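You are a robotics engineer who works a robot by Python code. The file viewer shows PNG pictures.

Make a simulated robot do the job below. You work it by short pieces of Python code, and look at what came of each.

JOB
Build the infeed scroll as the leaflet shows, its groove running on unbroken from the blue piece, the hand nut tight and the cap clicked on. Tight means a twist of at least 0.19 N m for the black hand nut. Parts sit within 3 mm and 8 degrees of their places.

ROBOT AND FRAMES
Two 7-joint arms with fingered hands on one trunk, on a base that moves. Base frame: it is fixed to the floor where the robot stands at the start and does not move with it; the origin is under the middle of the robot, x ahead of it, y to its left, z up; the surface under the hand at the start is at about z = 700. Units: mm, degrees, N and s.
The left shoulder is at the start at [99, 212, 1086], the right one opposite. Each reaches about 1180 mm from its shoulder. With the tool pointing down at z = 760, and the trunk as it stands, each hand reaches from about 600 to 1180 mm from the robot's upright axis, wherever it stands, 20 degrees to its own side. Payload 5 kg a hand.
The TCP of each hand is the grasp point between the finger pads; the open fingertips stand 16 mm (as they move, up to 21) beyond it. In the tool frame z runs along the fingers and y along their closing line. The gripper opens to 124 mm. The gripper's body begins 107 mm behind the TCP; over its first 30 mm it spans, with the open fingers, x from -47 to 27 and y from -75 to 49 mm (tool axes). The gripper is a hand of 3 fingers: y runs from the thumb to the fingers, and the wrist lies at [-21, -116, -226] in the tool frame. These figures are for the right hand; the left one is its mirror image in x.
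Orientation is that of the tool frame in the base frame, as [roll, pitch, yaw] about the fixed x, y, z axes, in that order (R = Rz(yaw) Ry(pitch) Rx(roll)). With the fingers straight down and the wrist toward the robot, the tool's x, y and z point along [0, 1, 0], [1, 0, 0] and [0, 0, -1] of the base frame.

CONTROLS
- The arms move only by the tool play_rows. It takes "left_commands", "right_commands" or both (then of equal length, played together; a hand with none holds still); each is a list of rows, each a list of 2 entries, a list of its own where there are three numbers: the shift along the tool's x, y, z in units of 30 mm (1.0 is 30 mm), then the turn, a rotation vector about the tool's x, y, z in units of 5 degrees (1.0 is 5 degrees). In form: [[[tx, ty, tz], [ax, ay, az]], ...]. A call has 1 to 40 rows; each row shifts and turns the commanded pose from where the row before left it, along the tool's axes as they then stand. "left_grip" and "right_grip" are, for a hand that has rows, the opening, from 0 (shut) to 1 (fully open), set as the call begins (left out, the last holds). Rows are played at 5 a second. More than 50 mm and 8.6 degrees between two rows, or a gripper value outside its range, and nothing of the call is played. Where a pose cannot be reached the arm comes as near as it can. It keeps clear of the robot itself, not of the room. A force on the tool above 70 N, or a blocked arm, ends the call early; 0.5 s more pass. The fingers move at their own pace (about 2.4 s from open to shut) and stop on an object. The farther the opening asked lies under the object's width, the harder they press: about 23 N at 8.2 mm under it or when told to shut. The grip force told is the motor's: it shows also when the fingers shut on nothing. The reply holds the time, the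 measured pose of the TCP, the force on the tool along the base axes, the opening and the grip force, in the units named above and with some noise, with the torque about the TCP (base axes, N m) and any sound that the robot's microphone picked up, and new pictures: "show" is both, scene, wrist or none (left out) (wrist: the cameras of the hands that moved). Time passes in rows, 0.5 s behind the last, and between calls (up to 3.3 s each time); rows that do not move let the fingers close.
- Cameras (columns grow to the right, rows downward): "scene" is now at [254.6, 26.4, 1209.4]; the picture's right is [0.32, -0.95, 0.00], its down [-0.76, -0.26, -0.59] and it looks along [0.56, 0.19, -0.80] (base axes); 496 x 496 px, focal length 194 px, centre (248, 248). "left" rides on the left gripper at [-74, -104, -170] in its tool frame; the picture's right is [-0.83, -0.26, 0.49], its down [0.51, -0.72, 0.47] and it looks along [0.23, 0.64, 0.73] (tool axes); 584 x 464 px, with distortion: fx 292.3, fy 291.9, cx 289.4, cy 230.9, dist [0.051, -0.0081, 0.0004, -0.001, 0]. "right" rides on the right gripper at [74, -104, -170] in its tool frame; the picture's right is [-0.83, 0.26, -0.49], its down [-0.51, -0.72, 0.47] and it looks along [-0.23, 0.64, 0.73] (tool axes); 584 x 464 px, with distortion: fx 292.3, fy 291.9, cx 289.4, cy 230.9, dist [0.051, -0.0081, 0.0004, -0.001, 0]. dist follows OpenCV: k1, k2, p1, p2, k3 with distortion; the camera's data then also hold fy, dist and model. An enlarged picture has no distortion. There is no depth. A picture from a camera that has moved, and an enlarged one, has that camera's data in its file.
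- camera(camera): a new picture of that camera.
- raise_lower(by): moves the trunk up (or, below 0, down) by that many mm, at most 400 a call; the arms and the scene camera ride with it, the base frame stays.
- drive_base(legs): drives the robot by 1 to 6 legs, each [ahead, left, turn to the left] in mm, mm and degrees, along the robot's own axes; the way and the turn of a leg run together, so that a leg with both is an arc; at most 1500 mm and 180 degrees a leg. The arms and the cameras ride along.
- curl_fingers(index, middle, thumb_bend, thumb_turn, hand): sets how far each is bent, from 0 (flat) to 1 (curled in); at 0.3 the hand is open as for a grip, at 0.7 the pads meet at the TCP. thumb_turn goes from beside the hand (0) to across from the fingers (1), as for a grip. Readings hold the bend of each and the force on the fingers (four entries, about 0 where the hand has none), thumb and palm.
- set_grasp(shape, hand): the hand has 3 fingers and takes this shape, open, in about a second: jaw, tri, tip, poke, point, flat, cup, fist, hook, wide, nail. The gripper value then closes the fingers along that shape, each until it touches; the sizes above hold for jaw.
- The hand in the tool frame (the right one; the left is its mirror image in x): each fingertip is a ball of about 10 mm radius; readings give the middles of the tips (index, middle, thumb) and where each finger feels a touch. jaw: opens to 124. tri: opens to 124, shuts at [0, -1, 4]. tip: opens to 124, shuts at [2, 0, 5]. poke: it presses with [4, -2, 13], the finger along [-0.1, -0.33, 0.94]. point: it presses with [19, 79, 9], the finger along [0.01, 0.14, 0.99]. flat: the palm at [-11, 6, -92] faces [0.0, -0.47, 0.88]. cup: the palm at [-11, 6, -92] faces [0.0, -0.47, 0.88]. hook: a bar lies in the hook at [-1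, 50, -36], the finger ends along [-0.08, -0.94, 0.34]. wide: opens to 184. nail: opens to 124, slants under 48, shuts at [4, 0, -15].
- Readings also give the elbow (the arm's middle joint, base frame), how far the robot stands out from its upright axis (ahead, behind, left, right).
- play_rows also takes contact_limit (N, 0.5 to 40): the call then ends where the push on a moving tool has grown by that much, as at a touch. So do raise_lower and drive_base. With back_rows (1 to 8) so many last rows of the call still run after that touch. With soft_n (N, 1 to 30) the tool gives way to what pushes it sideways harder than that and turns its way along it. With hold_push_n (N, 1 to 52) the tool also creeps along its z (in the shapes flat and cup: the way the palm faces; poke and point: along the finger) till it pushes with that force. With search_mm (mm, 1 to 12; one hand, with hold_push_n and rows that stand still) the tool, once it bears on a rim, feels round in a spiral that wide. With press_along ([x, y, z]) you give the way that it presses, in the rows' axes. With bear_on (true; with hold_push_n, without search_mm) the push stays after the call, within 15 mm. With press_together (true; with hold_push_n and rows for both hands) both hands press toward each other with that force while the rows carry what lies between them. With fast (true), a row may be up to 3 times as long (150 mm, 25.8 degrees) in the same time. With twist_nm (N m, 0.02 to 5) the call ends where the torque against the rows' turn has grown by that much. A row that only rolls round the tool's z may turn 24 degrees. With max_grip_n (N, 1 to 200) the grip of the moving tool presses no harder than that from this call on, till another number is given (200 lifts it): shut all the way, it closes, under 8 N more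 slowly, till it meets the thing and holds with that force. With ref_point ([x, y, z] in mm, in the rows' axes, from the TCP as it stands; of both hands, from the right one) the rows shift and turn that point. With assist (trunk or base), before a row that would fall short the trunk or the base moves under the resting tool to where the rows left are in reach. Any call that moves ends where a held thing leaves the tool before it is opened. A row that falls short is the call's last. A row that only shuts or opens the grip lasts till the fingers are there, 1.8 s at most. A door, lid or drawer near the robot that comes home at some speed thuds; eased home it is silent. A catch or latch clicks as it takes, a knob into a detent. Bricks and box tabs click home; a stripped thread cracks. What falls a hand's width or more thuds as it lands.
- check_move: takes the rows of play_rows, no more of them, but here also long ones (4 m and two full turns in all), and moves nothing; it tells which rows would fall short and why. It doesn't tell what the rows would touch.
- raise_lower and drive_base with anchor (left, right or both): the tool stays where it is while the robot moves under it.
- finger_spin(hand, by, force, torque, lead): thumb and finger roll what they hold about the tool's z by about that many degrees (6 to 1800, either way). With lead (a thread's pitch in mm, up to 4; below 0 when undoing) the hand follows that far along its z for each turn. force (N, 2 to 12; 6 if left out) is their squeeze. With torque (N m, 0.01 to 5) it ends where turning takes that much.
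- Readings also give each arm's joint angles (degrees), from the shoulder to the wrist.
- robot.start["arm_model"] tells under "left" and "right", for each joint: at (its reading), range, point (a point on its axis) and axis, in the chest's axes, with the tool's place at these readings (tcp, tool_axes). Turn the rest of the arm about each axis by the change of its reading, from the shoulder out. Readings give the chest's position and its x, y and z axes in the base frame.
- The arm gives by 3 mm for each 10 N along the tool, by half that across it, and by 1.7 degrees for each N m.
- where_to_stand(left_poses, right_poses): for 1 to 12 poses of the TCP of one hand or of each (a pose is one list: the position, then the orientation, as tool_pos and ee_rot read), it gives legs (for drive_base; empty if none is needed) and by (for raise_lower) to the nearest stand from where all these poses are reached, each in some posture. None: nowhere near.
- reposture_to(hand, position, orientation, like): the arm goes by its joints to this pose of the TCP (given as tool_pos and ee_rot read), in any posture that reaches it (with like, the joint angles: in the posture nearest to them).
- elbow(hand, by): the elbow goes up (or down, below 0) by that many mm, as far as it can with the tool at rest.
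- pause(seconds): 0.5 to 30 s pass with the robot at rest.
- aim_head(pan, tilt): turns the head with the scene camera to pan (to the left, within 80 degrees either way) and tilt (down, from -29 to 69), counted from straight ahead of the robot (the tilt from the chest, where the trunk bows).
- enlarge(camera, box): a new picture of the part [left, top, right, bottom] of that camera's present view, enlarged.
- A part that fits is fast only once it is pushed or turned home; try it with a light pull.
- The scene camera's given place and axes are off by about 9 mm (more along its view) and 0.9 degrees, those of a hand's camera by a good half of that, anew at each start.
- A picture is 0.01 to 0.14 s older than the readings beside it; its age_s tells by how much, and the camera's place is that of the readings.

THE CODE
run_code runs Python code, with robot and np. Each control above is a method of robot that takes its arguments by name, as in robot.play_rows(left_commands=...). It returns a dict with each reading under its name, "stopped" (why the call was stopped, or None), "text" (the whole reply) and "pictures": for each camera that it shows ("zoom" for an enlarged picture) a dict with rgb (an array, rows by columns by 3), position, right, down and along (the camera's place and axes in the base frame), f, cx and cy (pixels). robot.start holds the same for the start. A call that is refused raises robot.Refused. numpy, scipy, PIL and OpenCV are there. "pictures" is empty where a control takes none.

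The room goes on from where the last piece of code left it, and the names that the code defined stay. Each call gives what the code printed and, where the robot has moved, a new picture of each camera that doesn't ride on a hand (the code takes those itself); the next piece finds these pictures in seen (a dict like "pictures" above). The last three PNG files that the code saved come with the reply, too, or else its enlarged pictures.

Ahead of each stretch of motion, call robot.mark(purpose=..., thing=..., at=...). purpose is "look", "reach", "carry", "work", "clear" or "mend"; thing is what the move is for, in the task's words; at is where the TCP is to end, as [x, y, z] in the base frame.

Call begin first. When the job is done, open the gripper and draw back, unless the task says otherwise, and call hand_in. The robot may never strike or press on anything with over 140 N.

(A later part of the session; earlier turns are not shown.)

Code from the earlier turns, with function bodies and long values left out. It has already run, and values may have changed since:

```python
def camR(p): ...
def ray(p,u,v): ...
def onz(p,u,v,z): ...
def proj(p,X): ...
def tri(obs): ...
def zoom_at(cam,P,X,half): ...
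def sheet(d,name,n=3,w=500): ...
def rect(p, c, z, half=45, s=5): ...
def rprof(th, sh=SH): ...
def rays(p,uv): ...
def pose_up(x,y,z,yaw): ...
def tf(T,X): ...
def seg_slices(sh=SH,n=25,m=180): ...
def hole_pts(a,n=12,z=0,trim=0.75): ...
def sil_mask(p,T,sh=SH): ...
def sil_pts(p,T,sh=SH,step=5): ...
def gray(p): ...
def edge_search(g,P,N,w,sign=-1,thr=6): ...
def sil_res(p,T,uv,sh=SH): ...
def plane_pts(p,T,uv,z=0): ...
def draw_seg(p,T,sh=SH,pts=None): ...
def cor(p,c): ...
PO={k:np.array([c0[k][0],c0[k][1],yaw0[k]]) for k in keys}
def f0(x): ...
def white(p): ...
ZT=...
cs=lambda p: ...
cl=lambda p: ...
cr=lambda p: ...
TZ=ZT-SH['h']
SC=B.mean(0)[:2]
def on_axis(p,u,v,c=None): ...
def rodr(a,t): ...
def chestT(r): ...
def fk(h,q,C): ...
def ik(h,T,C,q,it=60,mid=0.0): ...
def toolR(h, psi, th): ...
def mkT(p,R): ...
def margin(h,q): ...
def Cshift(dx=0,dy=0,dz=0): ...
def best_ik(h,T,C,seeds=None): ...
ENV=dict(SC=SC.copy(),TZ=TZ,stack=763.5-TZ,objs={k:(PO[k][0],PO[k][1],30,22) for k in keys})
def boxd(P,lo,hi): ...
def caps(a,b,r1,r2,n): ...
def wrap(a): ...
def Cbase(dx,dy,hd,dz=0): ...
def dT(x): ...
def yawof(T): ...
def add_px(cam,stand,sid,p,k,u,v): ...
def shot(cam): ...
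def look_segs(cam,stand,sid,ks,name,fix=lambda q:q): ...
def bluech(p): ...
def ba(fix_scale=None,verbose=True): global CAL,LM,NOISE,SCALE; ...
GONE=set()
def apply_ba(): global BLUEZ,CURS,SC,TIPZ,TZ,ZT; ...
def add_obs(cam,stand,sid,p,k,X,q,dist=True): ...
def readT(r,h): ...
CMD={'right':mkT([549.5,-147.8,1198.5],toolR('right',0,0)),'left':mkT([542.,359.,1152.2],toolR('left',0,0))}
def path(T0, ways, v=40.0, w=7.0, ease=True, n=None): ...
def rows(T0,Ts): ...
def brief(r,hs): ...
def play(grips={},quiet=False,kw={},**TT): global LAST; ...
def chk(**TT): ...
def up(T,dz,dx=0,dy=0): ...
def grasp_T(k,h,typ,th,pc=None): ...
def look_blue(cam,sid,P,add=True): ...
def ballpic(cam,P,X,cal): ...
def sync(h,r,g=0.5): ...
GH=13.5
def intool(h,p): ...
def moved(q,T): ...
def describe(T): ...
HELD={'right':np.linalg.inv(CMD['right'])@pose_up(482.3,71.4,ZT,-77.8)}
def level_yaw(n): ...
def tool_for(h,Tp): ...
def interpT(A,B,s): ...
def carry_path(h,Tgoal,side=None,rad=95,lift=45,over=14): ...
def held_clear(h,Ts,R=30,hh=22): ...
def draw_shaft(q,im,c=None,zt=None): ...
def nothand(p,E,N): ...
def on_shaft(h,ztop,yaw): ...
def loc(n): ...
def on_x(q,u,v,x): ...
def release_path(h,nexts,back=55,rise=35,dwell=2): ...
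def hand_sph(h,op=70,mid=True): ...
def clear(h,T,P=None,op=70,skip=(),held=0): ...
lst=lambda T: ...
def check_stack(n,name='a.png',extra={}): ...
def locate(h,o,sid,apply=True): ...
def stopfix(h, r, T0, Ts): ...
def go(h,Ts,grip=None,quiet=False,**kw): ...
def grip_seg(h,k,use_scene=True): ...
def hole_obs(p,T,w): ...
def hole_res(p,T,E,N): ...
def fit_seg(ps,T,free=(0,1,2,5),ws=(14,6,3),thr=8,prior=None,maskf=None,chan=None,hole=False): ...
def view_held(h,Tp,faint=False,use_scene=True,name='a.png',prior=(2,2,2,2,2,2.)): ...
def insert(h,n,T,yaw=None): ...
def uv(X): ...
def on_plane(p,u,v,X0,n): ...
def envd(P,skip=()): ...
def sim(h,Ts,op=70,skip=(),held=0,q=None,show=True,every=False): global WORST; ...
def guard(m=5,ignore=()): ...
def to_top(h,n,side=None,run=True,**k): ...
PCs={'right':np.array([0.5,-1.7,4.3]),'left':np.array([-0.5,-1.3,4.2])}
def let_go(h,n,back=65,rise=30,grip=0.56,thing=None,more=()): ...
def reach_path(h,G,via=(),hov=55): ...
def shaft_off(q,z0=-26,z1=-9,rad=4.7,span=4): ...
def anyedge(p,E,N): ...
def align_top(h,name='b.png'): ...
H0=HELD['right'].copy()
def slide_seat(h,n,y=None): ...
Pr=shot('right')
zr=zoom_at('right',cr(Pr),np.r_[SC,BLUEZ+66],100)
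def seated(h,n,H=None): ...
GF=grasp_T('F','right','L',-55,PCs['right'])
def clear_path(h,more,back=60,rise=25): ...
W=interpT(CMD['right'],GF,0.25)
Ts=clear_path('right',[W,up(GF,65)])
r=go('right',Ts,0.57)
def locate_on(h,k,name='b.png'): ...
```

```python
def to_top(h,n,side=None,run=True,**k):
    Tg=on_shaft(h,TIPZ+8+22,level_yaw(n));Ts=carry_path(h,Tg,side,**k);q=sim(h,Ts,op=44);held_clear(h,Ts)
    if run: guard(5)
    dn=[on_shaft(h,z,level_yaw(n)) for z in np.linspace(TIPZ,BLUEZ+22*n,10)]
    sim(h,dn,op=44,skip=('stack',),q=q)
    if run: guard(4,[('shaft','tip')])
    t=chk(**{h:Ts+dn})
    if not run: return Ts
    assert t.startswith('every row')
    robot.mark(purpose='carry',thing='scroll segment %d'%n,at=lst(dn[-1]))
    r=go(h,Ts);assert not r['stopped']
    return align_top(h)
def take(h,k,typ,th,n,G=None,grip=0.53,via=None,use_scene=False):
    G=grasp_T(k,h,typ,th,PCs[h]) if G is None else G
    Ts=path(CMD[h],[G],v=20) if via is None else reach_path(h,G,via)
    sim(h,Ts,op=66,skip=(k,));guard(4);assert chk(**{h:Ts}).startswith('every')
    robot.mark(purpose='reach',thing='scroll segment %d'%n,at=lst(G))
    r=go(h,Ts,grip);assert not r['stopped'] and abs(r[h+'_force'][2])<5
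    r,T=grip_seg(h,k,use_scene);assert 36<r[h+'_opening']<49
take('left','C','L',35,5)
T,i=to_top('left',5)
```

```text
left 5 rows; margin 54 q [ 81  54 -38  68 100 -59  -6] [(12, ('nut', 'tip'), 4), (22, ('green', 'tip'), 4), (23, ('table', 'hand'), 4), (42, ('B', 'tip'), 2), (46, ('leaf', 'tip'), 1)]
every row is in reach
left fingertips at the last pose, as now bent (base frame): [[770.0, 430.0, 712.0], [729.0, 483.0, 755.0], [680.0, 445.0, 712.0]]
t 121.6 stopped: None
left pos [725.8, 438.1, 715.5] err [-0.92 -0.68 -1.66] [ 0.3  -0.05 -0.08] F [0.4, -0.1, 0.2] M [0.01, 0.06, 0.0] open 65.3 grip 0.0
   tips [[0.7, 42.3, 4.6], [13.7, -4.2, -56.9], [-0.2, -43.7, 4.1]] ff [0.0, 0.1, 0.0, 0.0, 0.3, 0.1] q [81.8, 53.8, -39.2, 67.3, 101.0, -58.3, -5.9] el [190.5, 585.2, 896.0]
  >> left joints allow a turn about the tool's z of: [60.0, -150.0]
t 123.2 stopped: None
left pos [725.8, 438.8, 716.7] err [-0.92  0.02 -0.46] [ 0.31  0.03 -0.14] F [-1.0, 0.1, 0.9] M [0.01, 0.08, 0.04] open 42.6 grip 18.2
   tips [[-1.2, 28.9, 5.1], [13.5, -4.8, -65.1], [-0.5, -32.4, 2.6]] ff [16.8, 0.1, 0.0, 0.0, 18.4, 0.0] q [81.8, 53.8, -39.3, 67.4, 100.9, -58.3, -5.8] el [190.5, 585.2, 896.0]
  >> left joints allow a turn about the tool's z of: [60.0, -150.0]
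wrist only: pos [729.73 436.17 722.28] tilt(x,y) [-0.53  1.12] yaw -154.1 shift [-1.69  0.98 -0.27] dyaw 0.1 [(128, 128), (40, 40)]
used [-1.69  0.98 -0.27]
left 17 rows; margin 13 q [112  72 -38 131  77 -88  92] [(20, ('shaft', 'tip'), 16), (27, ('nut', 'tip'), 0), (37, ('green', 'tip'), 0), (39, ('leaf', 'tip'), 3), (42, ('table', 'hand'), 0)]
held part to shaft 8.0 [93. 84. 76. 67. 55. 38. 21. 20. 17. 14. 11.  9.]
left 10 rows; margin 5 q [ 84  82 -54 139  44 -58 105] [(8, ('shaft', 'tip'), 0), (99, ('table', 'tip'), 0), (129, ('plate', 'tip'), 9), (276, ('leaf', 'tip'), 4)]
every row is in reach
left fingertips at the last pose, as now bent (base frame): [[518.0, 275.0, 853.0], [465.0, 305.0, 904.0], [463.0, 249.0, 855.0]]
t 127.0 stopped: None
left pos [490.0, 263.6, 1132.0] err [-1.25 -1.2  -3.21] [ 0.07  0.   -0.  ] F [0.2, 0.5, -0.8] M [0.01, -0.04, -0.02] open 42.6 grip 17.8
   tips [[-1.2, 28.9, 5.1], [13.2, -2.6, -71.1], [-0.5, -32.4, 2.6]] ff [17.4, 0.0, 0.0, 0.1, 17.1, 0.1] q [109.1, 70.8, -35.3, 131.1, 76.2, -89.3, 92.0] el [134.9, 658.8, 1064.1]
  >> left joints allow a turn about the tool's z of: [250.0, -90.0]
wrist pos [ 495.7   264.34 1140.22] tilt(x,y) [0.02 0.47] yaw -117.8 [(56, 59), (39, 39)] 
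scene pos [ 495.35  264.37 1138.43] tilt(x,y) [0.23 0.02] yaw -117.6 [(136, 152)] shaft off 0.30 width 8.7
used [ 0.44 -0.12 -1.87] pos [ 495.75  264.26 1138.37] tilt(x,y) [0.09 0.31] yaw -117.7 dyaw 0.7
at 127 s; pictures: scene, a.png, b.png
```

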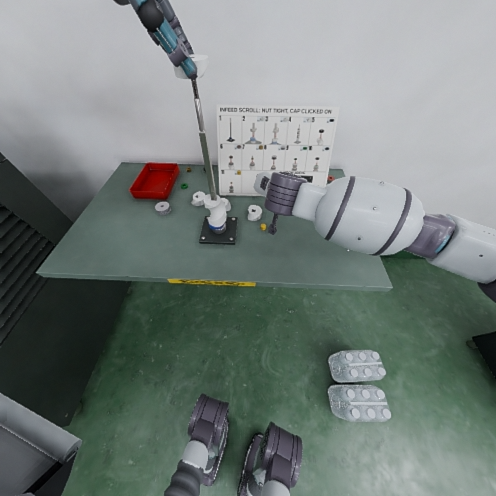

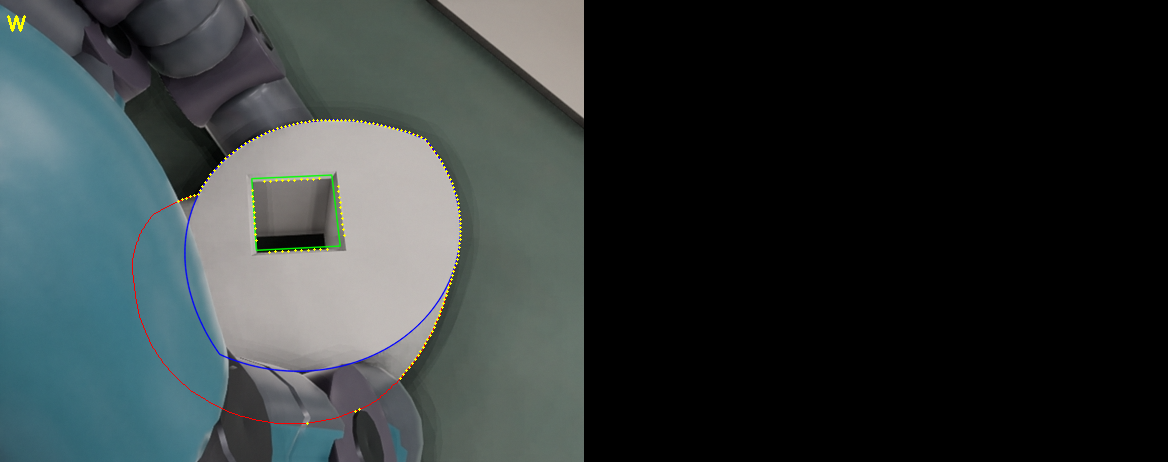

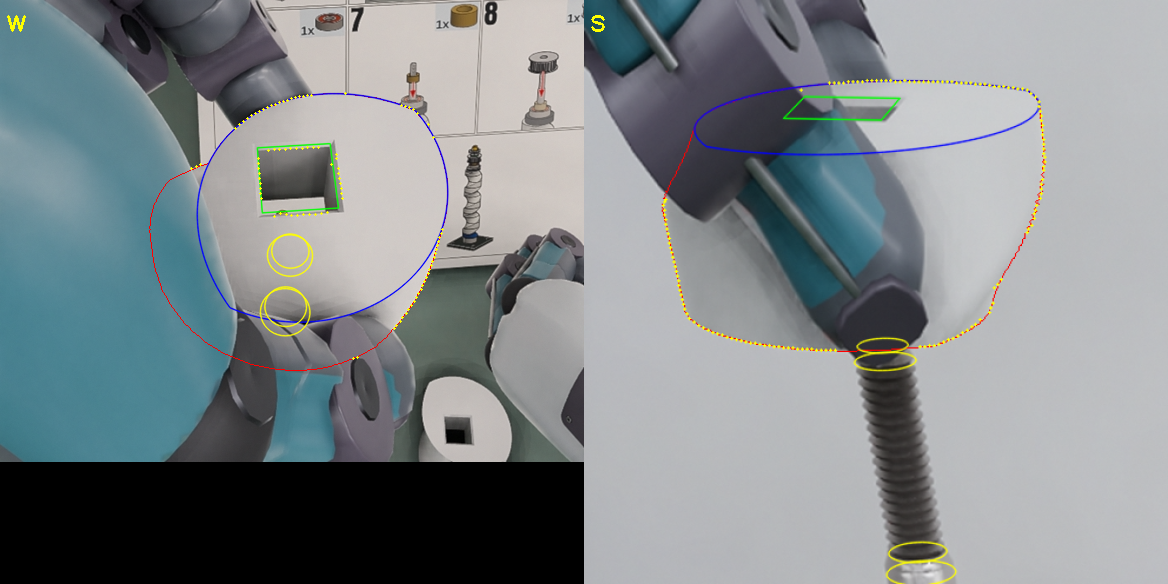

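```python
def thread(h,n,T):
    T=T.copy();T[2,3]=(CMD[h]@HELD[h])[2,3]*.7+T[2,3]*.3
    HELD[h]=np.linalg.inv(CMD[h])@T;y=level_yaw(n);zf=BLUEZ+22*n
    zs=[z for z in (TIPZ+26,TIPZ,TIPZ-30,TIPZ-60,TIPZ-80) if z>zf+3]
    if zf>TIPZ-125:
        r=go(h,[on_shaft(h,z,y) for z in zs+[zf+2,zf-5]],contact_limit=4)
    else:
        r=go(h,[on_shaft(h,z,y) for z in zs],contact_limit=6)
        assert not r['stopped']
        r=slide_seat(h,n)
    z=(CMD[h]@HELD[h])[2,3];print('seat',z,'wanted',zf);assert r['stopped'] and abs(z-zf)<4
    seated(h,n);return r
r=thread('left',5,T);NST=5;apply_ba()
```

```text
t 131.8 stopped: None
left pos [489.0, 265.1, 1023.4] err [-1.83  0.1  -2.36] [ 0.18 -0.06 -0.12] F [-0.1, 0.3, -0.6] M [0.03, 0.0, 0.0] open 42.6 grip 17.7
   tips [[-1.2, 28.9, 5.1], [13.2, -2.6, -71.1], [-2.2, -31.8, 3.5]] ff [17.9, 0.0, 0.1, 0.1, 17.1, 0.0] q [96.4, 78.4, -39.3, 137.0, 67.5, -74.9, 94.5] el [76.3, 676.6, 1049.2]
  >> left joints allow a turn about the tool's z of: [250.0, -80.0]
t 134.0 stopped: None
left pos [490.8, 264.2, 862.9] err [-0.03 -0.8  -3.11] [ 0.18 -0.06 -0.12] F [-0.7, -1.8, -0.5] M [-0.03, 0.0, 0.0] open 42.5 grip 17.8
   tips [[-1.2, 28.9, 5.1], [13.2, -2.6, -71.1], [-0.8, -32.3, 3.1]] ff [17.2, 0.0, 0.1, 0.1, 17.5, 0.0] q [80.4, 82.0, -49.4, 138.7, 45.3, -58.5, 102.7] el [39.1, 684.5, 1037.4]
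  >> left joints allow a turn about the tool's z of: [40.0, -90.0]
t 135.2 stopped: stopped in row 2 (left hand): the force on the tool changed by as much as was asked; the commanded pose now lies on the row's line, as far along as the tool got
left pos [491.3, 264.0, 857.9] err [ 0.47 -1.    3.89] [ 0.18 -0.06 -0.12] F [-0.8, -0.8, 0.4] M [-0.01, 0.0, -0.01] open 42.5 grip 18.1
   tips [[-1.2, 28.9, 5.1], [13.2, -2.6, -71.1], [-0.8, -32.3, 3.1]] ff [17.7, 0.0, 0.0, 0.0, 17.1, 0.0] q [79.6, 81.8, -49.6, 138.6, 44.3, -58.2, 103.0] el [42.5, 681.8, 1035.0]
  >> left joints allow a turn about the tool's z of: [40.0, -90.0]
  >> stopped in row 2 (left hand): the force on the tool changed by as much as was asked; the commanded pose now lies on the row's line, as far along as the tool got
seat 862.3777276055516 wanted 864.490167730045
seat 862.3777276055516 wanted 864.490167730045
at 135 s; pictures: scene
```

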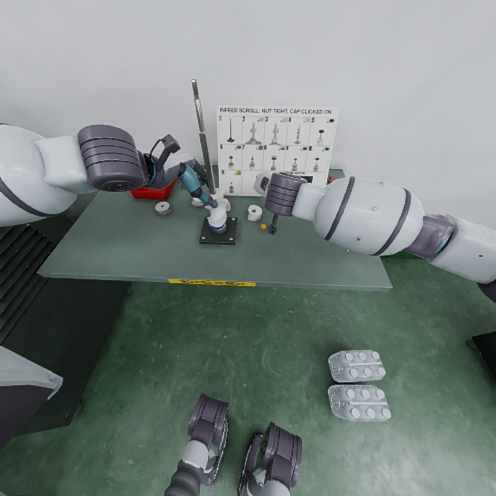

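```python
def grasp_T(k,h,typ,th,pc=None,off=0,gh=None):
    gh=GH if gh is None else gh
    lob=PO[k][2]-90*(22-gh)/22+off;Rm=toolR(h,lob+(180 if typ=='L' else 0),th)
    c=np.r_[PO[k][:2]+6.5*np.array([np.cos(np.radians(lob)),np.sin(np.radians(lob))]),TZ+gh]
    return mkT(c-Rm@(PCs[h] if pc is None else pc),Rm)
st=ENV['stack'];ENV['stack']=BLUEZ-TZ+22*8
for off,th in ((0,35),(-10,35),(-15,35),(-10,42),(-20,35)):
    GB=grasp_T('B','left','L',th,off=off,gh=13)
    Wt=mkT([590,470,830],toolR('left',50,35))
    T0=CMD['left'];Ts=clear_path('left',[Wt]);q=sim('left',Ts,op=69,skip=('stack',),show=False)
    Ts2=path(Wt,[up(GB,50),GB]);print(off,th);sim('left',Ts2,op=66,skip=('B',),q=q)
ENV['stack']=st
sim('left',Ts,op=69);chk(left=Ts+Ts2)
```

```text
0 35
left 8 rows; margin 22 q [ 71  61 -50 118  15 -92 138] [(-11, ('stack', 'wrist'), 5), (9, ('shaft', 'wrist'), 5), (19, ('D', 'tip'), 6), (39, ('stack', 'cam'), 3), (42, ('shaft', 'cam'), 4)]
-10 35
left 6 rows; margin 22 q [ 71  66 -51 119  17 -80 134] [(13, ('stack', 'cam'), 3), (22, ('D', 'tip'), 4), (22, ('table', 'hand'), 5), (33, ('shaft', 'cam'), 3), (69, ('tray', 'tip'), 2)]
-15 35
left 6 rows; margin 22 q [ 70  68 -51 119  19 -75 131] [(14, ('stack', 'cam'), 3), (22, ('table', 'hand'), 5), (24, ('D', 'tip'), 4), (34, ('shaft', 'cam'), 3), (68, ('tray', 'hand'), 2)]
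-10 42
left 6 rows; margin 21 q [ 66  67 -49 120  11 -75 140] [(9, ('stack', 'cam'), 3), (17, ('table', 'hand'), 5), (22, ('D', 'tip'), 4), (29, ('shaft', 'cam'), 3), (67, ('tray', 'hand'), 2)]
-20 35
left 6 rows; margin 23 q [ 70  70 -51 119  20 -69 127] [(18, ('stack', 'cam'), 3), (22, ('table', 'hand'), 5), (27, ('D', 'tip'), 4), (38, ('shaft', 'cam'), 3), (68, ('tray', 'hand'), 2)]
left 11 rows; margin 5 q [ 77  85 -50 120  40 -54 112] [(0, ('stack', 'tip'), 0), (14, ('shaft', 'hand'), 0), (21, ('shaft', 'tip'), 2), (82, ('tray', 'tip'), 10), (84, ('shaft', 'cam'), 7)]
every row is in reach
left fingertips at the last pose, as now bent (base frame): [[625.0, 427.0, 711.0], [561.0, 427.0, 766.0], [593.0, 375.0, 713.0]]
at 135 s; pictures: scene
```

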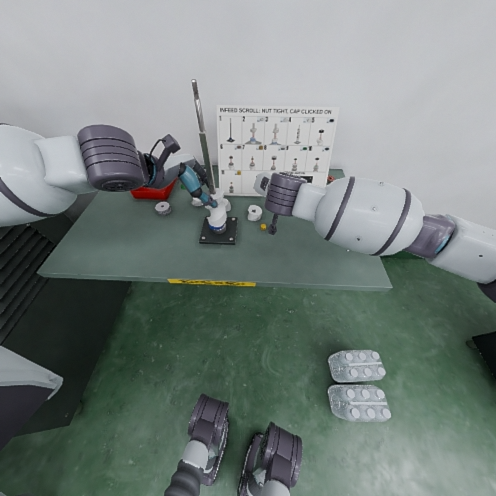

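```python
robot.mark(purpose='clear',thing='scroll segment 5',at=lst(Ts[-1]))
r=go('left',Ts,0.57);assert not r['stopped'];sync('left',r,0.3)
check_stack(5,'c.png')
locate_on('right','F')
take('right','F','L',-55,6)
Ts=to_top('right',6,run=False)
```

```text
t 139.0 stopped: None
left pos [589.6, 469.9, 827.9] err [-0.4 -0.1 -2.1] [ 0.12 -0.24 -0.33] F [0.0, -1.1, 0.1] M [-0.03, -0.01, -0.04] open 69.7 grip 0.0
   tips [[-0.4, 44.3, 5.1], [12.9, -3.3, -56.5], [0.5, -46.2, 2.4]] ff [0.0, 0.0, 0.0, 0.1, 0.1, 0.0] q [75.1, 85.7, -48.3, 119.8, 39.8, -53.2, 111.8] el [18.0, 688.0, 1054.0]
  >> left joints allow a turn about the tool's z of: [50.0, -100.0]
wrist only: pos [682.89 102.83 721.94] tilt(x,y) [0.01 0.  ] yaw -79.9 shift [-0.1  -1.73 -0.6 ] dyaw -0.5 [(192, 194), (40, 40)]
used [-0.1  -1.73 -0.6 ]
right 5 rows; margin 38 q [101  23 -88 103   5 -64  11] [(13, ('E', 'hand'), 4), (18, ('table', 'hand'), 4), (25, ('leaf', 'tip'), 4), (42, ('G', 'tip'), 2)]
every row is in reach
right fingertips at the last pose, as now bent (base frame): [[700.0, 140.0, 714.0], [640.0, 113.0, 759.0], [662.0, 57.0, 714.0]]
t 140.5 stopped: None
right pos [678.2, 100.3, 716.2] err [ 0.12 -1.2  -0.69] [0.09 0.07 0.25] F [-1.0, 1.3, -0.4] M [-0.02, 0.0, -0.03] open 65.3 grip 0.0
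   tips [[-0.3, 42.1, 5.3], [-13.0, -4.7, -57.2], [-0.2, -44.3, 4.2]] ff [0.0, 0.0, 0.1, 0.0, 0.1, 0.1] q [102.9, 23.0, -90.4, 103.5, 5.5, -63.9, 13.6] el [377.6, -366.7, 907.9]
  >> right joints allow a turn about the tool's z of: [190.0, -220.0]
t 142.1 stopped: None
right pos [678.1, 100.3, 716.3] err [ 0.02 -1.2  -0.59] [0.09 0.07 0.25] F [0.6, 0.0, 0.8] M [0.03, 0.01, 0.0] open 39.7 grip 18.2
   tips [[1.2, 29.1, 5.0], [-12.1, -5.0, -66.1], [-0.2, -32.0, 4.3]] ff [17.0, 0.0, 0.0, 0.0, 16.7, 0.0] q [102.9, 23.0, -90.4, 103.5, 5.5, -63.9, 13.6] el [377.6, -366.7, 907.9]
  >> right joints allow a turn about the tool's z of: [190.0, -220.0]
wrist only: pos [682.75 102.98 722.56] tilt(x,y) [0.   0.07] yaw -80.6 shift [-0.25 -1.58  0.01] dyaw -1.2 [(109, 124), (39, 40)]
used [-0.25 -1.58  0.01]
right 16 rows; margin 28 q [129  19 -68 114  73 -54 -35] [(20, ('shaft', 'tip'), 14), (26, ('E', 'hand'), 0), (35, ('shaft', 'hand'), 10), (37, ('table', 'hand'), 0), (41, ('leaf', 'tip'), 0)]
held part to shaft 8.0 [89. 82. 75. 67. 56. 40. 23. 20. 18. 14. 11.  9.]
right 10 rows; margin 24 q [106  22 -77 119  47 -46 -35] [(8, ('shaft', 'hand'), 2), (8, ('shaft', 'tip'), 0), (99, ('table', 'tip'), 0), (150, ('plate', 'tip'), 9), (319, ('leaf', 'tip'), 2)]
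every row is in reach
right fingertips at the last pose, as now bent (base frame): [[482.0, 285.0, 876.0], [453.0, 232.0, 927.0], [511.0, 231.0, 877.0]]
at 142 s; pictures: scene, c.png, b.png, a.png
```

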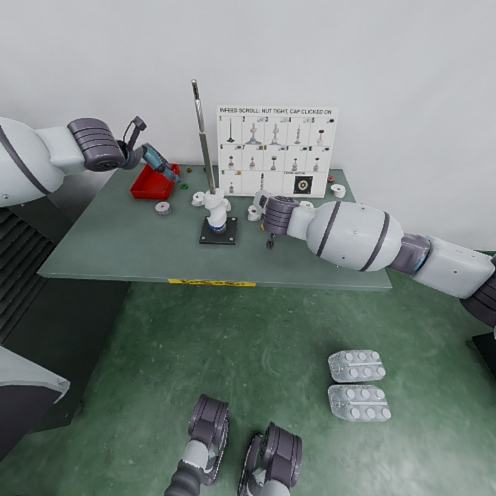

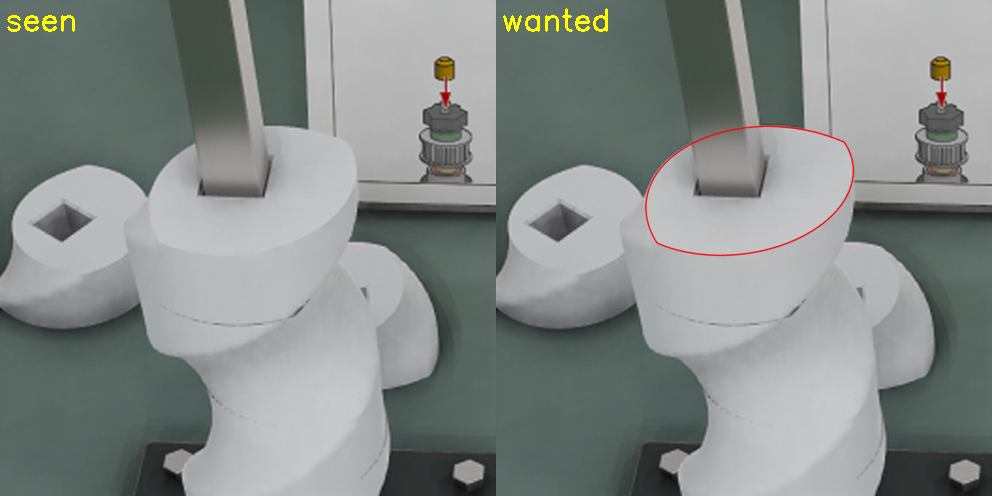

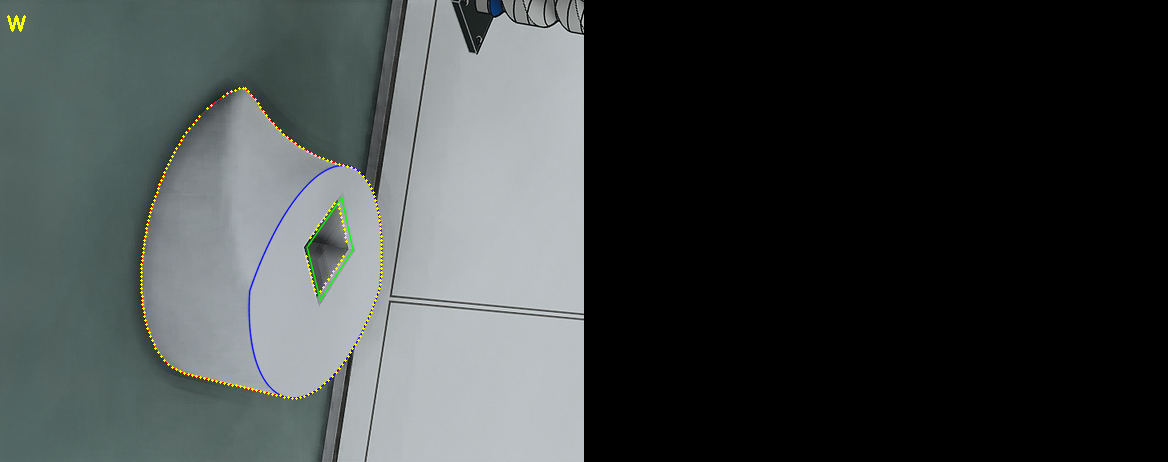

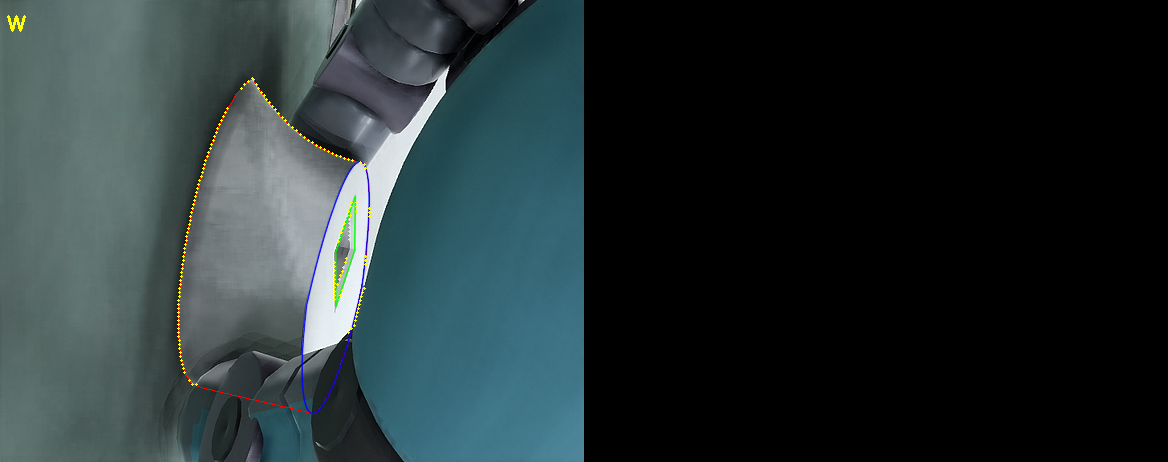

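```python
def sound(h,T,i):
    Tp=CMD[h]@HELD[h]
    assert i['ns']>70 and np.linalg.norm(T[:2,3]-Tp[:2,3])<4 and abs(wrap(yawof(T)-yawof(Tp)))<3 and np.abs(T[:2,2]).max()<0.04,(i,)
T,i=to_top('right',6);sound('right',T,i)
r=thread('right',6,T);NST=6;apply_ba()
GHh=grasp_T('H','right','G',35)
W=interpT(CMD['right'],GHh,0.08);W[:3,3]=[470,150,895]
W2=interpT(CMD['right'],GHh,0.9);W2[:3,3]=[790,-115,830]
T0=CMD['right'];Ts=clear_path('right',[W,W2,up(GHh,55)]);sim('right',Ts+[up(GHh,25),GHh],op=69,skip=('H',));chk(right=Ts+[up(GHh,30),GHh])
```

```text
right 16 rows; margin 28 q [129  19 -68 114  73 -54 -35] [(20, ('shaft', 'tip'), 14), (26, ('E', 'hand'), 0), (35, ('shaft', 'hand'), 10), (37, ('table', 'hand'), 0), (41, ('leaf', 'tip'), 0)]
held part to shaft 8.0 [89. 82. 75. 67. 56. 40. 23. 20. 18. 14. 11.  9.]
right 10 rows; margin 24 q [106  22 -77 119  47 -46 -35] [(8, ('shaft', 'hand'), 2), (8, ('shaft', 'tip'), 0), (99, ('table', 'tip'), 0), (150, ('plate', 'tip'), 9), (319, ('leaf', 'tip'), 2)]
every row is in reach
right fingertips at the last pose, as now bent (base frame): [[482.0, 285.0, 876.0], [453.0, 232.0, 927.0], [511.0, 231.0, 877.0]]
t 145.8 stopped: None
right pos [493.8, 256.7, 1134.1] err [ 0.19 -3.09 -0.47] [-0.05 -0.17  0.04] F [0.2, -0.4, -0.5] M [0.02, 0.02, 0.0] open 39.5 grip 17.9
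   tips [[1.2, 29.1, 5.0], [-12.4, -3.6, -70.7], [-0.2, -32.0, 4.3]] ff [17.1, 0.0, 0.1, 0.1, 16.9, 0.1] q [139.4, 22.4, -78.4, 114.8, 76.0, -43.9, -31.0] el [400.6, -360.1, 1196.2]
  >> right joints allow a turn about the tool's z of: [150.0, -180.0]
wrist pos [ 495.71  264.67 1140.05] tilt(x,y) [-0.18 -0.09] yaw -28.7 [(91, 115)] 
scene pos [ 494.88  264.97 1139.33] tilt(x,y) [-0.47  0.1 ] yaw -28.0 [(141, 153)] shaft off 0.20 width 8.7
wrist shaft off -1.60 width 9.5
used [-1.54 -0.16 -0.65] pos [ 493.77  264.22 1139.6 ] tilt(x,y) [-0.28 -0.02] yaw -28.5 dyaw -0.1
t 150.7 stopped: None
right pos [495.4, 257.7, 1023.7] err [ 0.27 -2.25 -1.07] [0.3  0.17 0.08] F [1.6, 1.6, 0.2] M [0.02, -0.03, 0.01] open 39.2 grip 17.8
   tips [[1.2, 29.1, 5.0], [-12.4, -3.6, -70.7], [-0.2, -32.0, 4.3]] ff [16.9, 0.0, 0.0, 0.0, 16.8, 0.0] q [130.8, 23.2, -83.5, 118.9, 61.9, -40.5, -25.7] el [407.9, -365.3, 1124.4]
  >> right joints allow a turn about the tool's z of: [170.0, -200.0]
t 152.6 stopped: None
right pos [493.7, 256.8, 886.3] err [-1.43 -3.15 -0.71] [0.34 0.08 0.08] F [1.1, 0.3, 0.1] M [0.02, -0.02, -0.02] open 39.1 grip 17.8
   tips [[1.2, 29.1, 5.0], [-12.4, -3.6, -70.7], [-0.2, -32.0, 4.3]] ff [17.0, 0.0, 0.0, 0.0, 16.8, 0.1] q [118.0, 23.5, -88.3, 119.5, 45.2, -37.9, -23.6] el [408.8, -368.3, 1018.2]
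  >> right joints allow a turn about the tool's z of: [190.0, -160.0]
t 153.7 stopped: stopped in row 2 (right hand): the force on the tool changed by as much as was asked; the commanded pose now lies on the row's line, as far along as the tool got
right pos [493.1, 257.8, 879.6] err [-2.03 -2.15  4.59] [0.34 0.08 0.08] F [0.8, -0.1, 0.8] M [-0.03, -0.06, 0.02] open 39.1 grip 17.8
   tips [[1.2, 29.1, 5.0], [-12.4, -3.6, -70.7], [-0.2, -32.0, 4.3]] ff [17.5, 0.2, 0.1, 0.0, 17.3, 0.1] q [117.3, 23.5, -88.5, 119.4, 44.5, -37.8, -23.8] el [407.4, -369.6, 1012.4]
  >> right joints allow a turn about the tool's z of: [200.0, -160.0]
  >> stopped in row 2 (right hand): the force on the tool changed by as much as was asked; the commanded pose now lies on the row's line, as far along as the tool got
seat 885.0756194564145 wanted 886.490167730045
seat 885.0756194564145 wanted 886.490167730045
right 28 rows; margin 13 q [ 91  31 -51  73  56 -48  49] [(0, ('stack', 'tip'), 0), (6, ('shaft', 'hand'), 0), (23, ('table', 'hand'), 27), (24, ('I', 'tip'), 27), (24, ('bear', 'tip'), 27)]
every row is in reach
right fingertips at the last pose, as now bent (base frame): [[882.0, -113.0, 712.0], [843.0, -163.0, 767.0], [821.0, -107.0, 712.0]]
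at 154 s; pictures: scene, b.png
```

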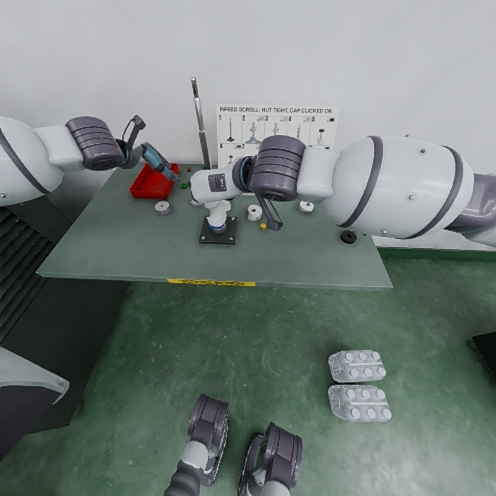

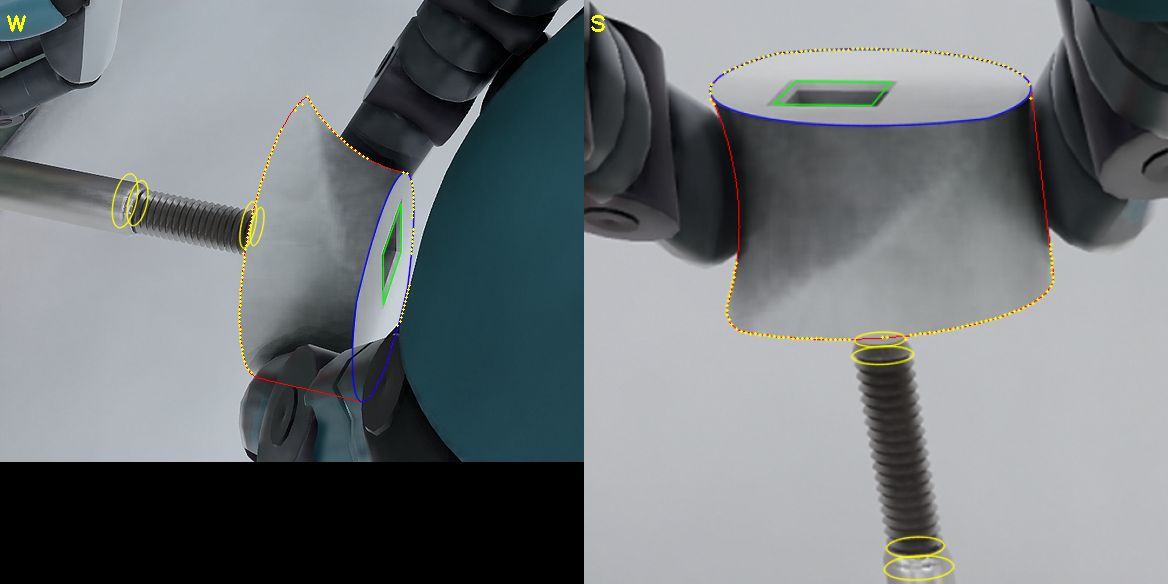

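```python
def clear_go(h,n,more=(),grip=0.57,**k):
    Ts=clear_path(h,more,**k);sim(h,Ts,op=69,skip=('stack',));guard(4,[('shaft','tip')]);assert chk(**{h:Ts}).startswith('every')
    robot.mark(purpose='clear',thing='scroll segment %d'%n if isinstance(n,int) else n,at=lst(Ts[-1]))
    r=go(h,Ts,grip);assert not r['stopped'];sync(h,r,0.4);return r
clear_go('right',6,[W])
take('right','H','G',35,7,via=[W2],use_scene=False)
check_stack(6,'c.png')
Ts=to_top('right',7,run=False)
```

```text
right 8 rows; margin 13 q [110  37 -80 131  46 -42 -19] [(6, ('shaft', 'hand'), 0), (29, ('shaft', 'tip'), 3), (99, ('table', 'tip'), 0), (150, ('plate', 'tip'), 0), (169, ('cap', 'tip'), 7)]
every row is in reach
right fingertips at the last pose, as now bent (base frame): [[463.0, 176.0, 894.0], [429.0, 122.0, 948.0], [484.0, 119.0, 887.0]]
t 157.1 stopped: None
right pos [471.0, 148.2, 893.8] err [ 1.  -1.8 -1.2] [ 0.03 -0.35  0.46] F [0.0, -0.6, -0.4] M [0.0, -0.02, 0.02] open 69.3 grip 0.2
   tips [[-0.4, 45.1, 5.3], [-10.8, -5.3, -57.5], [0.2, -46.0, 2.8]] ff [0.1, 0.0, 0.0, 0.1, 0.1, 0.0] q [113.6, 37.8, -83.5, 131.0, 44.8, -39.0, -16.6] el [347.3, -474.3, 1004.7]
  >> right joints allow a turn about the tool's z of: [180.0, -250.0]
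right 24 rows; margin 14 q [ 92  32 -53  73  57 -47  50] [(23, ('table', 'hand'), 23), (24, ('bear', 'tip'), 23), (25, ('I', 'tip'), 23), (37, ('leaf', 'tip'), 20), (47, ('stack', 'tip'), 0)]
every row is in reach
right fingertips at the last pose, as now bent (base frame): [[896.0, -117.0, 712.0], [840.0, -156.0, 756.0], [806.0, -106.0, 714.0]]
t 162.3 stopped: None
right pos [852.4, -114.4, 716.9] err [ 0.53 -2.   -0.35] [-0.1   0.01  0.11] F [0.0, 0.4, 1.5] M [0.01, 0.0, -0.03] open 65.3 grip 0.0
   tips [[-0.3, 42.2, 4.9], [-12.7, -4.8, -57.5], [0.4, -44.3, 2.6]] ff [0.2, 0.0, 0.0, 0.0, 0.3, 0.0] q [94.0, 32.8, -57.7, 72.5, 59.0, -44.6, 51.4] el [323.6, -446.6, 878.1]
  >> right joints allow a turn about the tool's z of: [110.0, -80.0]
t 163.0 stopped: None
right pos [852.0, -114.2, 717.2] err [ 0.13 -1.8  -0.05] [-0.09  0.09  0.17] F [0.3, 0.1, 2.1] M [0.01, 0.02, 0.0] open 43.4 grip 6.2
   tips [[1.4, 31.1, 4.7], [-12.7, -4.8, -57.5], [1.2, -32.2, 4.4]] ff [3.8, 0.1, 0.0, 0.0, 5.1, 0.0] q [94.0, 32.8, -57.7, 72.6, 59.0, -44.7, 51.5] el [323.6, -446.6, 878.1]
  >> right joints allow a turn about the tool's z of: [110.0, -80.0]
wrist only: pos [ 844.06 -106.25  723.45] tilt(x,y) [-0.21 -0.1 ] yaw 27.0 shift [-0.08  2.18  0.91] dyaw 0.0 [(119, 119), (40, 40)]
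used [-0.08  2.18  0.91]
right 20 rows; margin 37 q [124  14 -59 103  75 -75  72] [(16, ('shaft', 'tip'), 19), (17, ('leaf', 'tip'), 3), (35, ('bear', 'tip'), 0), (37, ('I', 'tip'), 0), (99, ('G', 'tip'), 3)]
held part to shaft 8.0 [117. 103.  89.  75.  59.  41.  22.  20.  18.  14.  11.   9.]
right 10 rows; margin 34 q [107  19 -70 110  59 -62  72] [(2, ('shaft', 'tip'), 0), (99, ('table', 'tip'), 0), (171, ('plate', 'tip'), 9), (194, ('D', 'tip'), 8), (254, ('leaf', 'tip'), 5)]
every row is in reach
right fingertips at the last pose, as now bent (base frame): [[530.0, 279.0, 898.0], [519.0, 221.0, 941.0], [473.0, 250.0, 899.0]]
at 163 s; pictures: scene, a.png, c.png
```

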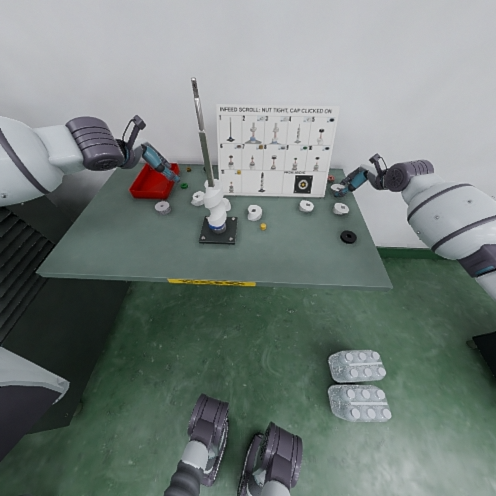

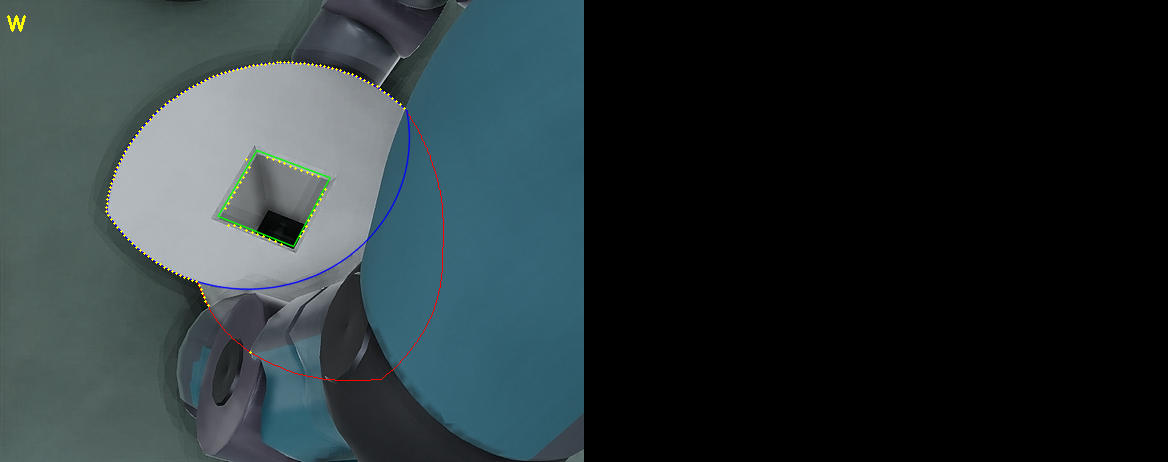

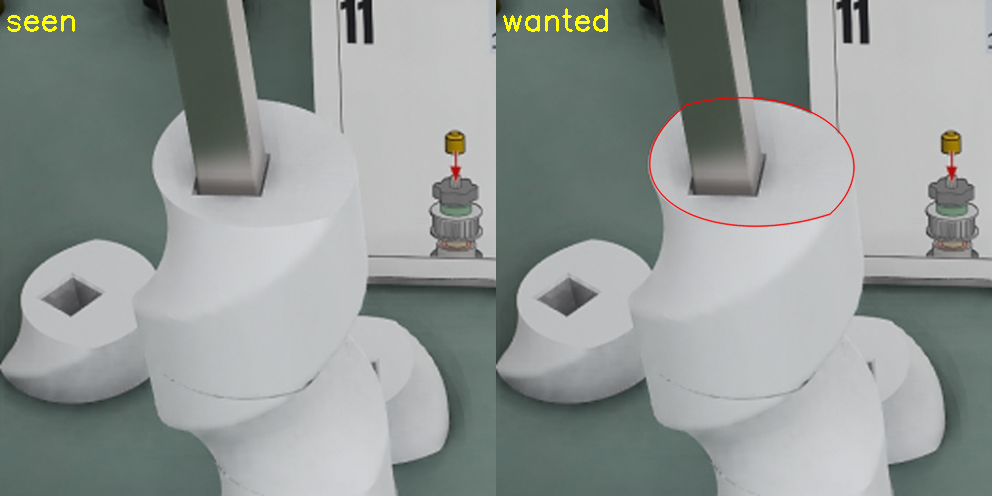

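```python
def held_env(h,Ts,R=30,hh=22):
    t=np.linspace(0,2*np.pi,16,endpoint=False);ring=np.vstack([np.c_[R*np.cos(t),R*np.sin(t),np.full(16,z)] for z in (0,-hh)]);w={}
    for j,(A,B) in enumerate(zip([CMD[h]]+Ts[:-1],Ts)):
        for s in (.33,.66,1):
            for k,v in envd(tf(interpT(A,B,s)@HELD[h],ring),('table',)+tuple(GONE)).items():
                if v.min()<w.get(k,(999,))[0]: w[k]=(round(float(v.min())),j)
    out=sorted((v[0],k,v[1]) for k,v in w.items());print('held part:',out[:4]);return out
def carry_path(h,Tgoal,side=None,rad=95,lift=45,over=14,via=None):
    T0=CMD[h];d=(T0[:2,3]-Tgoal[:2,3]) if side is None else np.array([np.cos(np.radians(side)),np.sin(np.radians(side))]);d=d/np.linalg.norm(d)
    W=interpT(T0,Tgoal,0.92);W[:3,3]=Tgoal[:3,3]+np.r_[d*rad,over]
    W2=up(Tgoal,over*.8,*(d*rad*.25));pre=[up(T0,lift)]
    if via is not None:
        V=interpT(T0,Tgoal,via[3]);V[:3,3]=via[:3];pre.append(V)
    return path(T0,pre+[W,W2,Tgoal])
def to_top(h,n,side=None,run=True,**k):
    Tg=on_shaft(h,TIPZ+8+22,level_yaw(n));Ts=carry_path(h,Tg,side,**k);q=sim(h,Ts,op=44);he=held_env(h,Ts)
    if run: guard(5);assert he[0][0]>=6
    dn=[on_shaft(h,z,level_yaw(n)) for z in np.linspace(TIPZ,BLUEZ+22*n,10)]
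    sim(h,dn,op=44,skip=('stack',),q=q)
    if run: guard(4,[('shaft','tip')])
    t=chk(**{h:Ts+dn})
    if not run: return Ts
    assert t.startswith('every row')
    robot.mark(purpose='carry',thing='scroll segment %d'%n,at=lst(dn[-1]))
    r=go(h,Ts);assert not r['stopped']
    return align_top(h)
LAST=r=robot.pause(seconds=0.5);print(r['right_grip_force'],r['right_opening'],r['right_force'])
T,i=view_held('right',CMD['right']@HELD['right'],use_scene=False,prior=(2,2,.5,1,1,2.));HELD['right']=np.linalg.inv(CMD['right'])@T
to_top('right',7,run=False)
Ts=to_top('right',7,run=False,lift=35,via=(775,-105,830,0.15))
```

```text
18.2 42.2 [-0.2, 0.4, 0.9]
wrist only: pos [ 842.85 -106.19  723.86] tilt(x,y) [-0.46  0.15] yaw 26.9 shift [-1.21  0.06  0.41] dyaw -0.1 [(118, 119), (40, 40)]
used [-1.21  0.06  0.41]
right 20 rows; margin 37 q [123  14 -59 103  75 -75  72] [(15, ('shaft', 'tip'), 19), (17, ('leaf', 'tip'), 3), (35, ('bear', 'tip'), 0), (37, ('I', 'tip'), 0), (99, ('G', 'tip'), 3)]
held part: [(8, 'leaf', 2), (18, 'shaft', 18), (40, 'bear', 0), (51, 'I', 1)]
right 10 rows; margin 34 q [107  19 -70 109  59 -62  72] [(1, ('shaft', 'tip'), 0), (99, ('table', 'tip'), 0), (171, ('plate', 'tip'), 9), (193, ('D', 'tip'), 8), (247, ('leaf', 'tip'), 6)]
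every row is in reach
right fingertips at the last pose, as now bent (base frame): [[530.0, 279.0, 898.0], [521.0, 220.0, 945.0], [475.0, 250.0, 900.0]]
right 20 rows; margin 37 q [124  14 -59 103  76 -75  72] [(15, ('shaft', 'tip'), 19), (35, ('bear', 'tip'), 0), (38, ('I', 'tip'), 0), (40, ('leaf', 'tip'), 0), (99, ('table', 'tip'), 2)]
held part: [(18, 'shaft', 18), (23, 'leaf', 1), (40, 'bear', 0), (45, 'I', 1)]
right 10 rows; margin 34 q [107  19 -70 109  59 -62  72] [(1, ('shaft', 'tip'), 0), (99, ('table', 'tip'), 0), (171, ('plate', 'tip'), 9), (193, ('D', 'tip'), 8), (247, ('leaf', 'tip'), 6)]
every row is in reach
right fingertips at the last pose, as now bent (base frame): [[530.0, 279.0, 898.0], [521.0, 220.0, 945.0], [475.0, 250.0, 900.0]]
at 164 s; pictures: scene, a.png
```

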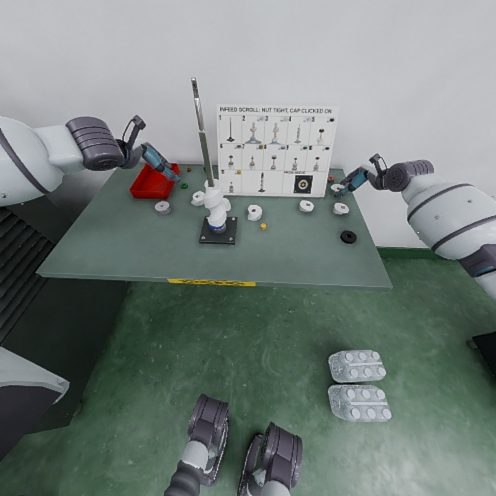

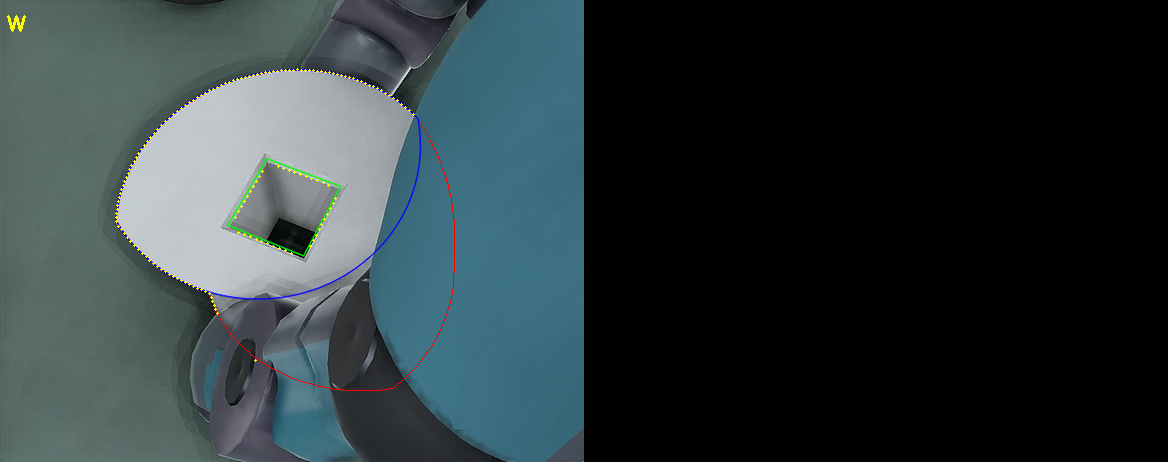

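```python
CMD['right'][:3,3]+=[0,-1.8,-0.8]
T,i=to_top('right',7,lift=35,via=(775,-105,830,0.15));sound('right',T,i)
r=thread('right',7,T);NST=7;apply_ba()
def grip_seg(h,k,use_scene=True):
    r=go(h,[CMD[h]]*4,0.2,max_grip_n=18)
    if r[h+'_grip_force']<15: r=robot.pause(seconds=0.5)
    T,i=view_held(h,pose_up(PO[k][0],PO[k][1],ZT,PO[k][2]),use_scene=use_scene,prior=(2,2,1,1,1,2.))
    HELD[h]=np.linalg.inv(CMD[h])@T;GONE.add(k)
    d=T[:3,3]-np.r_[PO[k][:2],ZT];yy=CMD[h][:3,1];CMD[h][:3,3]-=0.7*(d-yy*(d@yy))
    return r,T
for k in 'GI':
    Gx=grasp_T(k,'right','G',-55);T0=CMD['right'].copy();A=clear_path('right',[],back=65,rise=20);q=sim('right',A,op=69,skip=('stack',),show=False)
    W=interpT(A[-1],Gx,0.9);W[2,3]=815;B=path(A[-1],[W,up(Gx,55),Gx]);print(k);sim('right',B,op=66,skip=(k,),q=q);chk(right=A+B)
```

```text
right 20 rows; margin 37 q [124  14 -59 103  76 -75  72] [(15, ('shaft', 'tip'), 19), (36, ('bear', 'tip'), 0), (37, ('I', 'tip'), 0), (42, ('leaf', 'tip'), 0), (99, ('table', 'tip'), 2)]
held part: [(18, 'shaft', 18), (25, 'leaf', 1), (41, 'bear', 0), (45, 'I', 1)]
right 10 rows; margin 34 q [107  19 -70 109  59 -62  72] [(1, ('shaft', 'tip'), 0), (99, ('table', 'tip'), 0), (171, ('plate', 'tip'), 9), (193, ('D', 'tip'), 8), (247, ('leaf', 'tip'), 6)]
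every row is in reach
right fingertips at the last pose, as now bent (base frame): [[530.0, 281.0, 899.0], [521.0, 222.0, 945.0], [475.0, 251.0, 901.0]]
t 168.0 stopped: None
right pos [506.4, 264.7, 1133.4] err [ 0.19  0.3  -0.14] [0.04 0.41 0.34] F [-0.2, -0.1, -0.3] M [-0.01, 0.01, 0.0] open 41.2 grip 18.0
   tips [[1.7, 29.6, 4.5], [-12.5, -1.2, -69.9], [2.0, -32.4, 2.6]] ff [16.9, 0.0, 0.0, 0.0, 17.1, 0.0] q [121.6, 13.0, -56.6, 102.8, 74.4, -77.1, 71.1] el [430.0, -287.5, 1066.3]
  >> right joints allow a turn about the tool's z of: [150.0, -200.0]
wrist pos [ 495.84  265.19 1140.61] tilt(x,y) [0.82 0.25] yaw 61.2 [(106, 107), (40, 40)] 
scene pos [ 495.75  266.18 1138.99] tilt(x,y) [1.25 0.37] yaw 60.9 [(129, 154)] shaft off 0.40 width 8.7
used [ 0.28  1.22 -1.17] pos [ 495.59  265.6  1139.07] tilt(x,y) [0.97 0.3 ] yaw 61.1 dyaw -0.5
t 172.8 stopped: None
right pos [505.9, 263.2, 1023.8] err [-0.14 -0.12 -0.26] [0.24 0.16 0.29] F [-0.4, -0.5, -1.4] M [-0.04, 0.04, -0.01] open 41.2 grip 17.7
   tips [[1.7, 29.6, 4.5], [-12.5, -1.2, -69.9], [2.0, -32.4, 2.6]] ff [16.7, 0.0, 0.0, 0.1, 17.3, 0.0] q [112.8, 15.9, -61.1, 108.2, 66.5, -71.2, 70.5] el [420.8, -311.3, 991.6]
  >> right joints allow a turn about the tool's z of: [150.0, -210.0]
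t 174.6 stopped: None
right pos [505.7, 263.0, 909.1] err [-0.34 -0.32  0.79] [0.24 0.16 0.29] F [-0.2, 0.2, -0.5] M [-0.02, -0.01, 0.04] open 41.2 grip 18.5
   tips [[1.7, 29.6, 4.5], [-12.5, -1.2, -69.9], [2.0, -32.4, 2.6]] ff [17.2, 0.0, 0.1, 0.1, 17.2, 0.1] q [104.7, 18.3, -66.6, 109.9, 58.7, -64.5, 69.4] el [397.1, -331.5, 924.2]
  >> right joints allow a turn about the tool's z of: [120.0, -210.0]
t 175.8 stopped: stopped in row 2 (right hand): the force on the tool changed by as much as was asked; the commanded pose now lies on the row's line, as far along as the tool got
right pos [505.6, 262.8, 901.7] err [-0.44 -0.52  5.39] [0.24 0.16 0.29] F [0.6, -0.5, 0.8] M [0.01, -0.03, 0.0] open 41.3 grip 17.8
   tips [[1.7, 29.6, 4.5], [-12.5, -1.2, -69.9], [2.0, -32.4, 2.6]] ff [17.3, 0.1, 0.1, 0.0, 17.2, 0.1] q [104.0, 18.4, -66.8, 109.9, 58.1, -64.2, 69.3] el [392.9, -331.1, 922.0]
  >> right joints allow a turn about the tool's z of: [120.0, -210.0]
  >> stopped in row 2 (right hand): the force on the tool changed by as much as was asked; the commanded pose now lies on the row's line, as far along as the tool got
seat 907.8773018510998 wanted 908.490167730045
seat 907.8773018510998 wanted 908.490167730045
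G
right 19 rows; margin 34 q [102  42 -85 102  54 -21 -49] [(18, ('table', 'hand'), 18), (37, ('disc', 'cam'), 18), (44, ('stack', 'tip'), 0), (47, ('I', 'tip'), 18), (63, ('shaft', 'tip'), 0)]
every row is in reach
right fingertips at the last pose, as now bent (base frame): [[698.0, 30.0, 712.0], [650.0, -11.0, 766.0], [708.0, -30.0, 713.0]]
I
right 19 rows; margin 34 q [ 94  50 -72  97  91 -24 -92] [(18, ('table', 'hand'), 18), (32, ('G', 'tip'), 18), (42, ('disc', 'hand'), 18), (47, ('stack', 'tip'), 0), (67, ('shaft', 'tip'), 0)]
every row is in reach
right fingertips at the last pose, as now bent (base frame): [[726.0, -93.0, 711.0], [679.0, -135.0, 766.0], [737.0, -153.0, 712.0]]
at 176 s; pictures: scene, b.png
```

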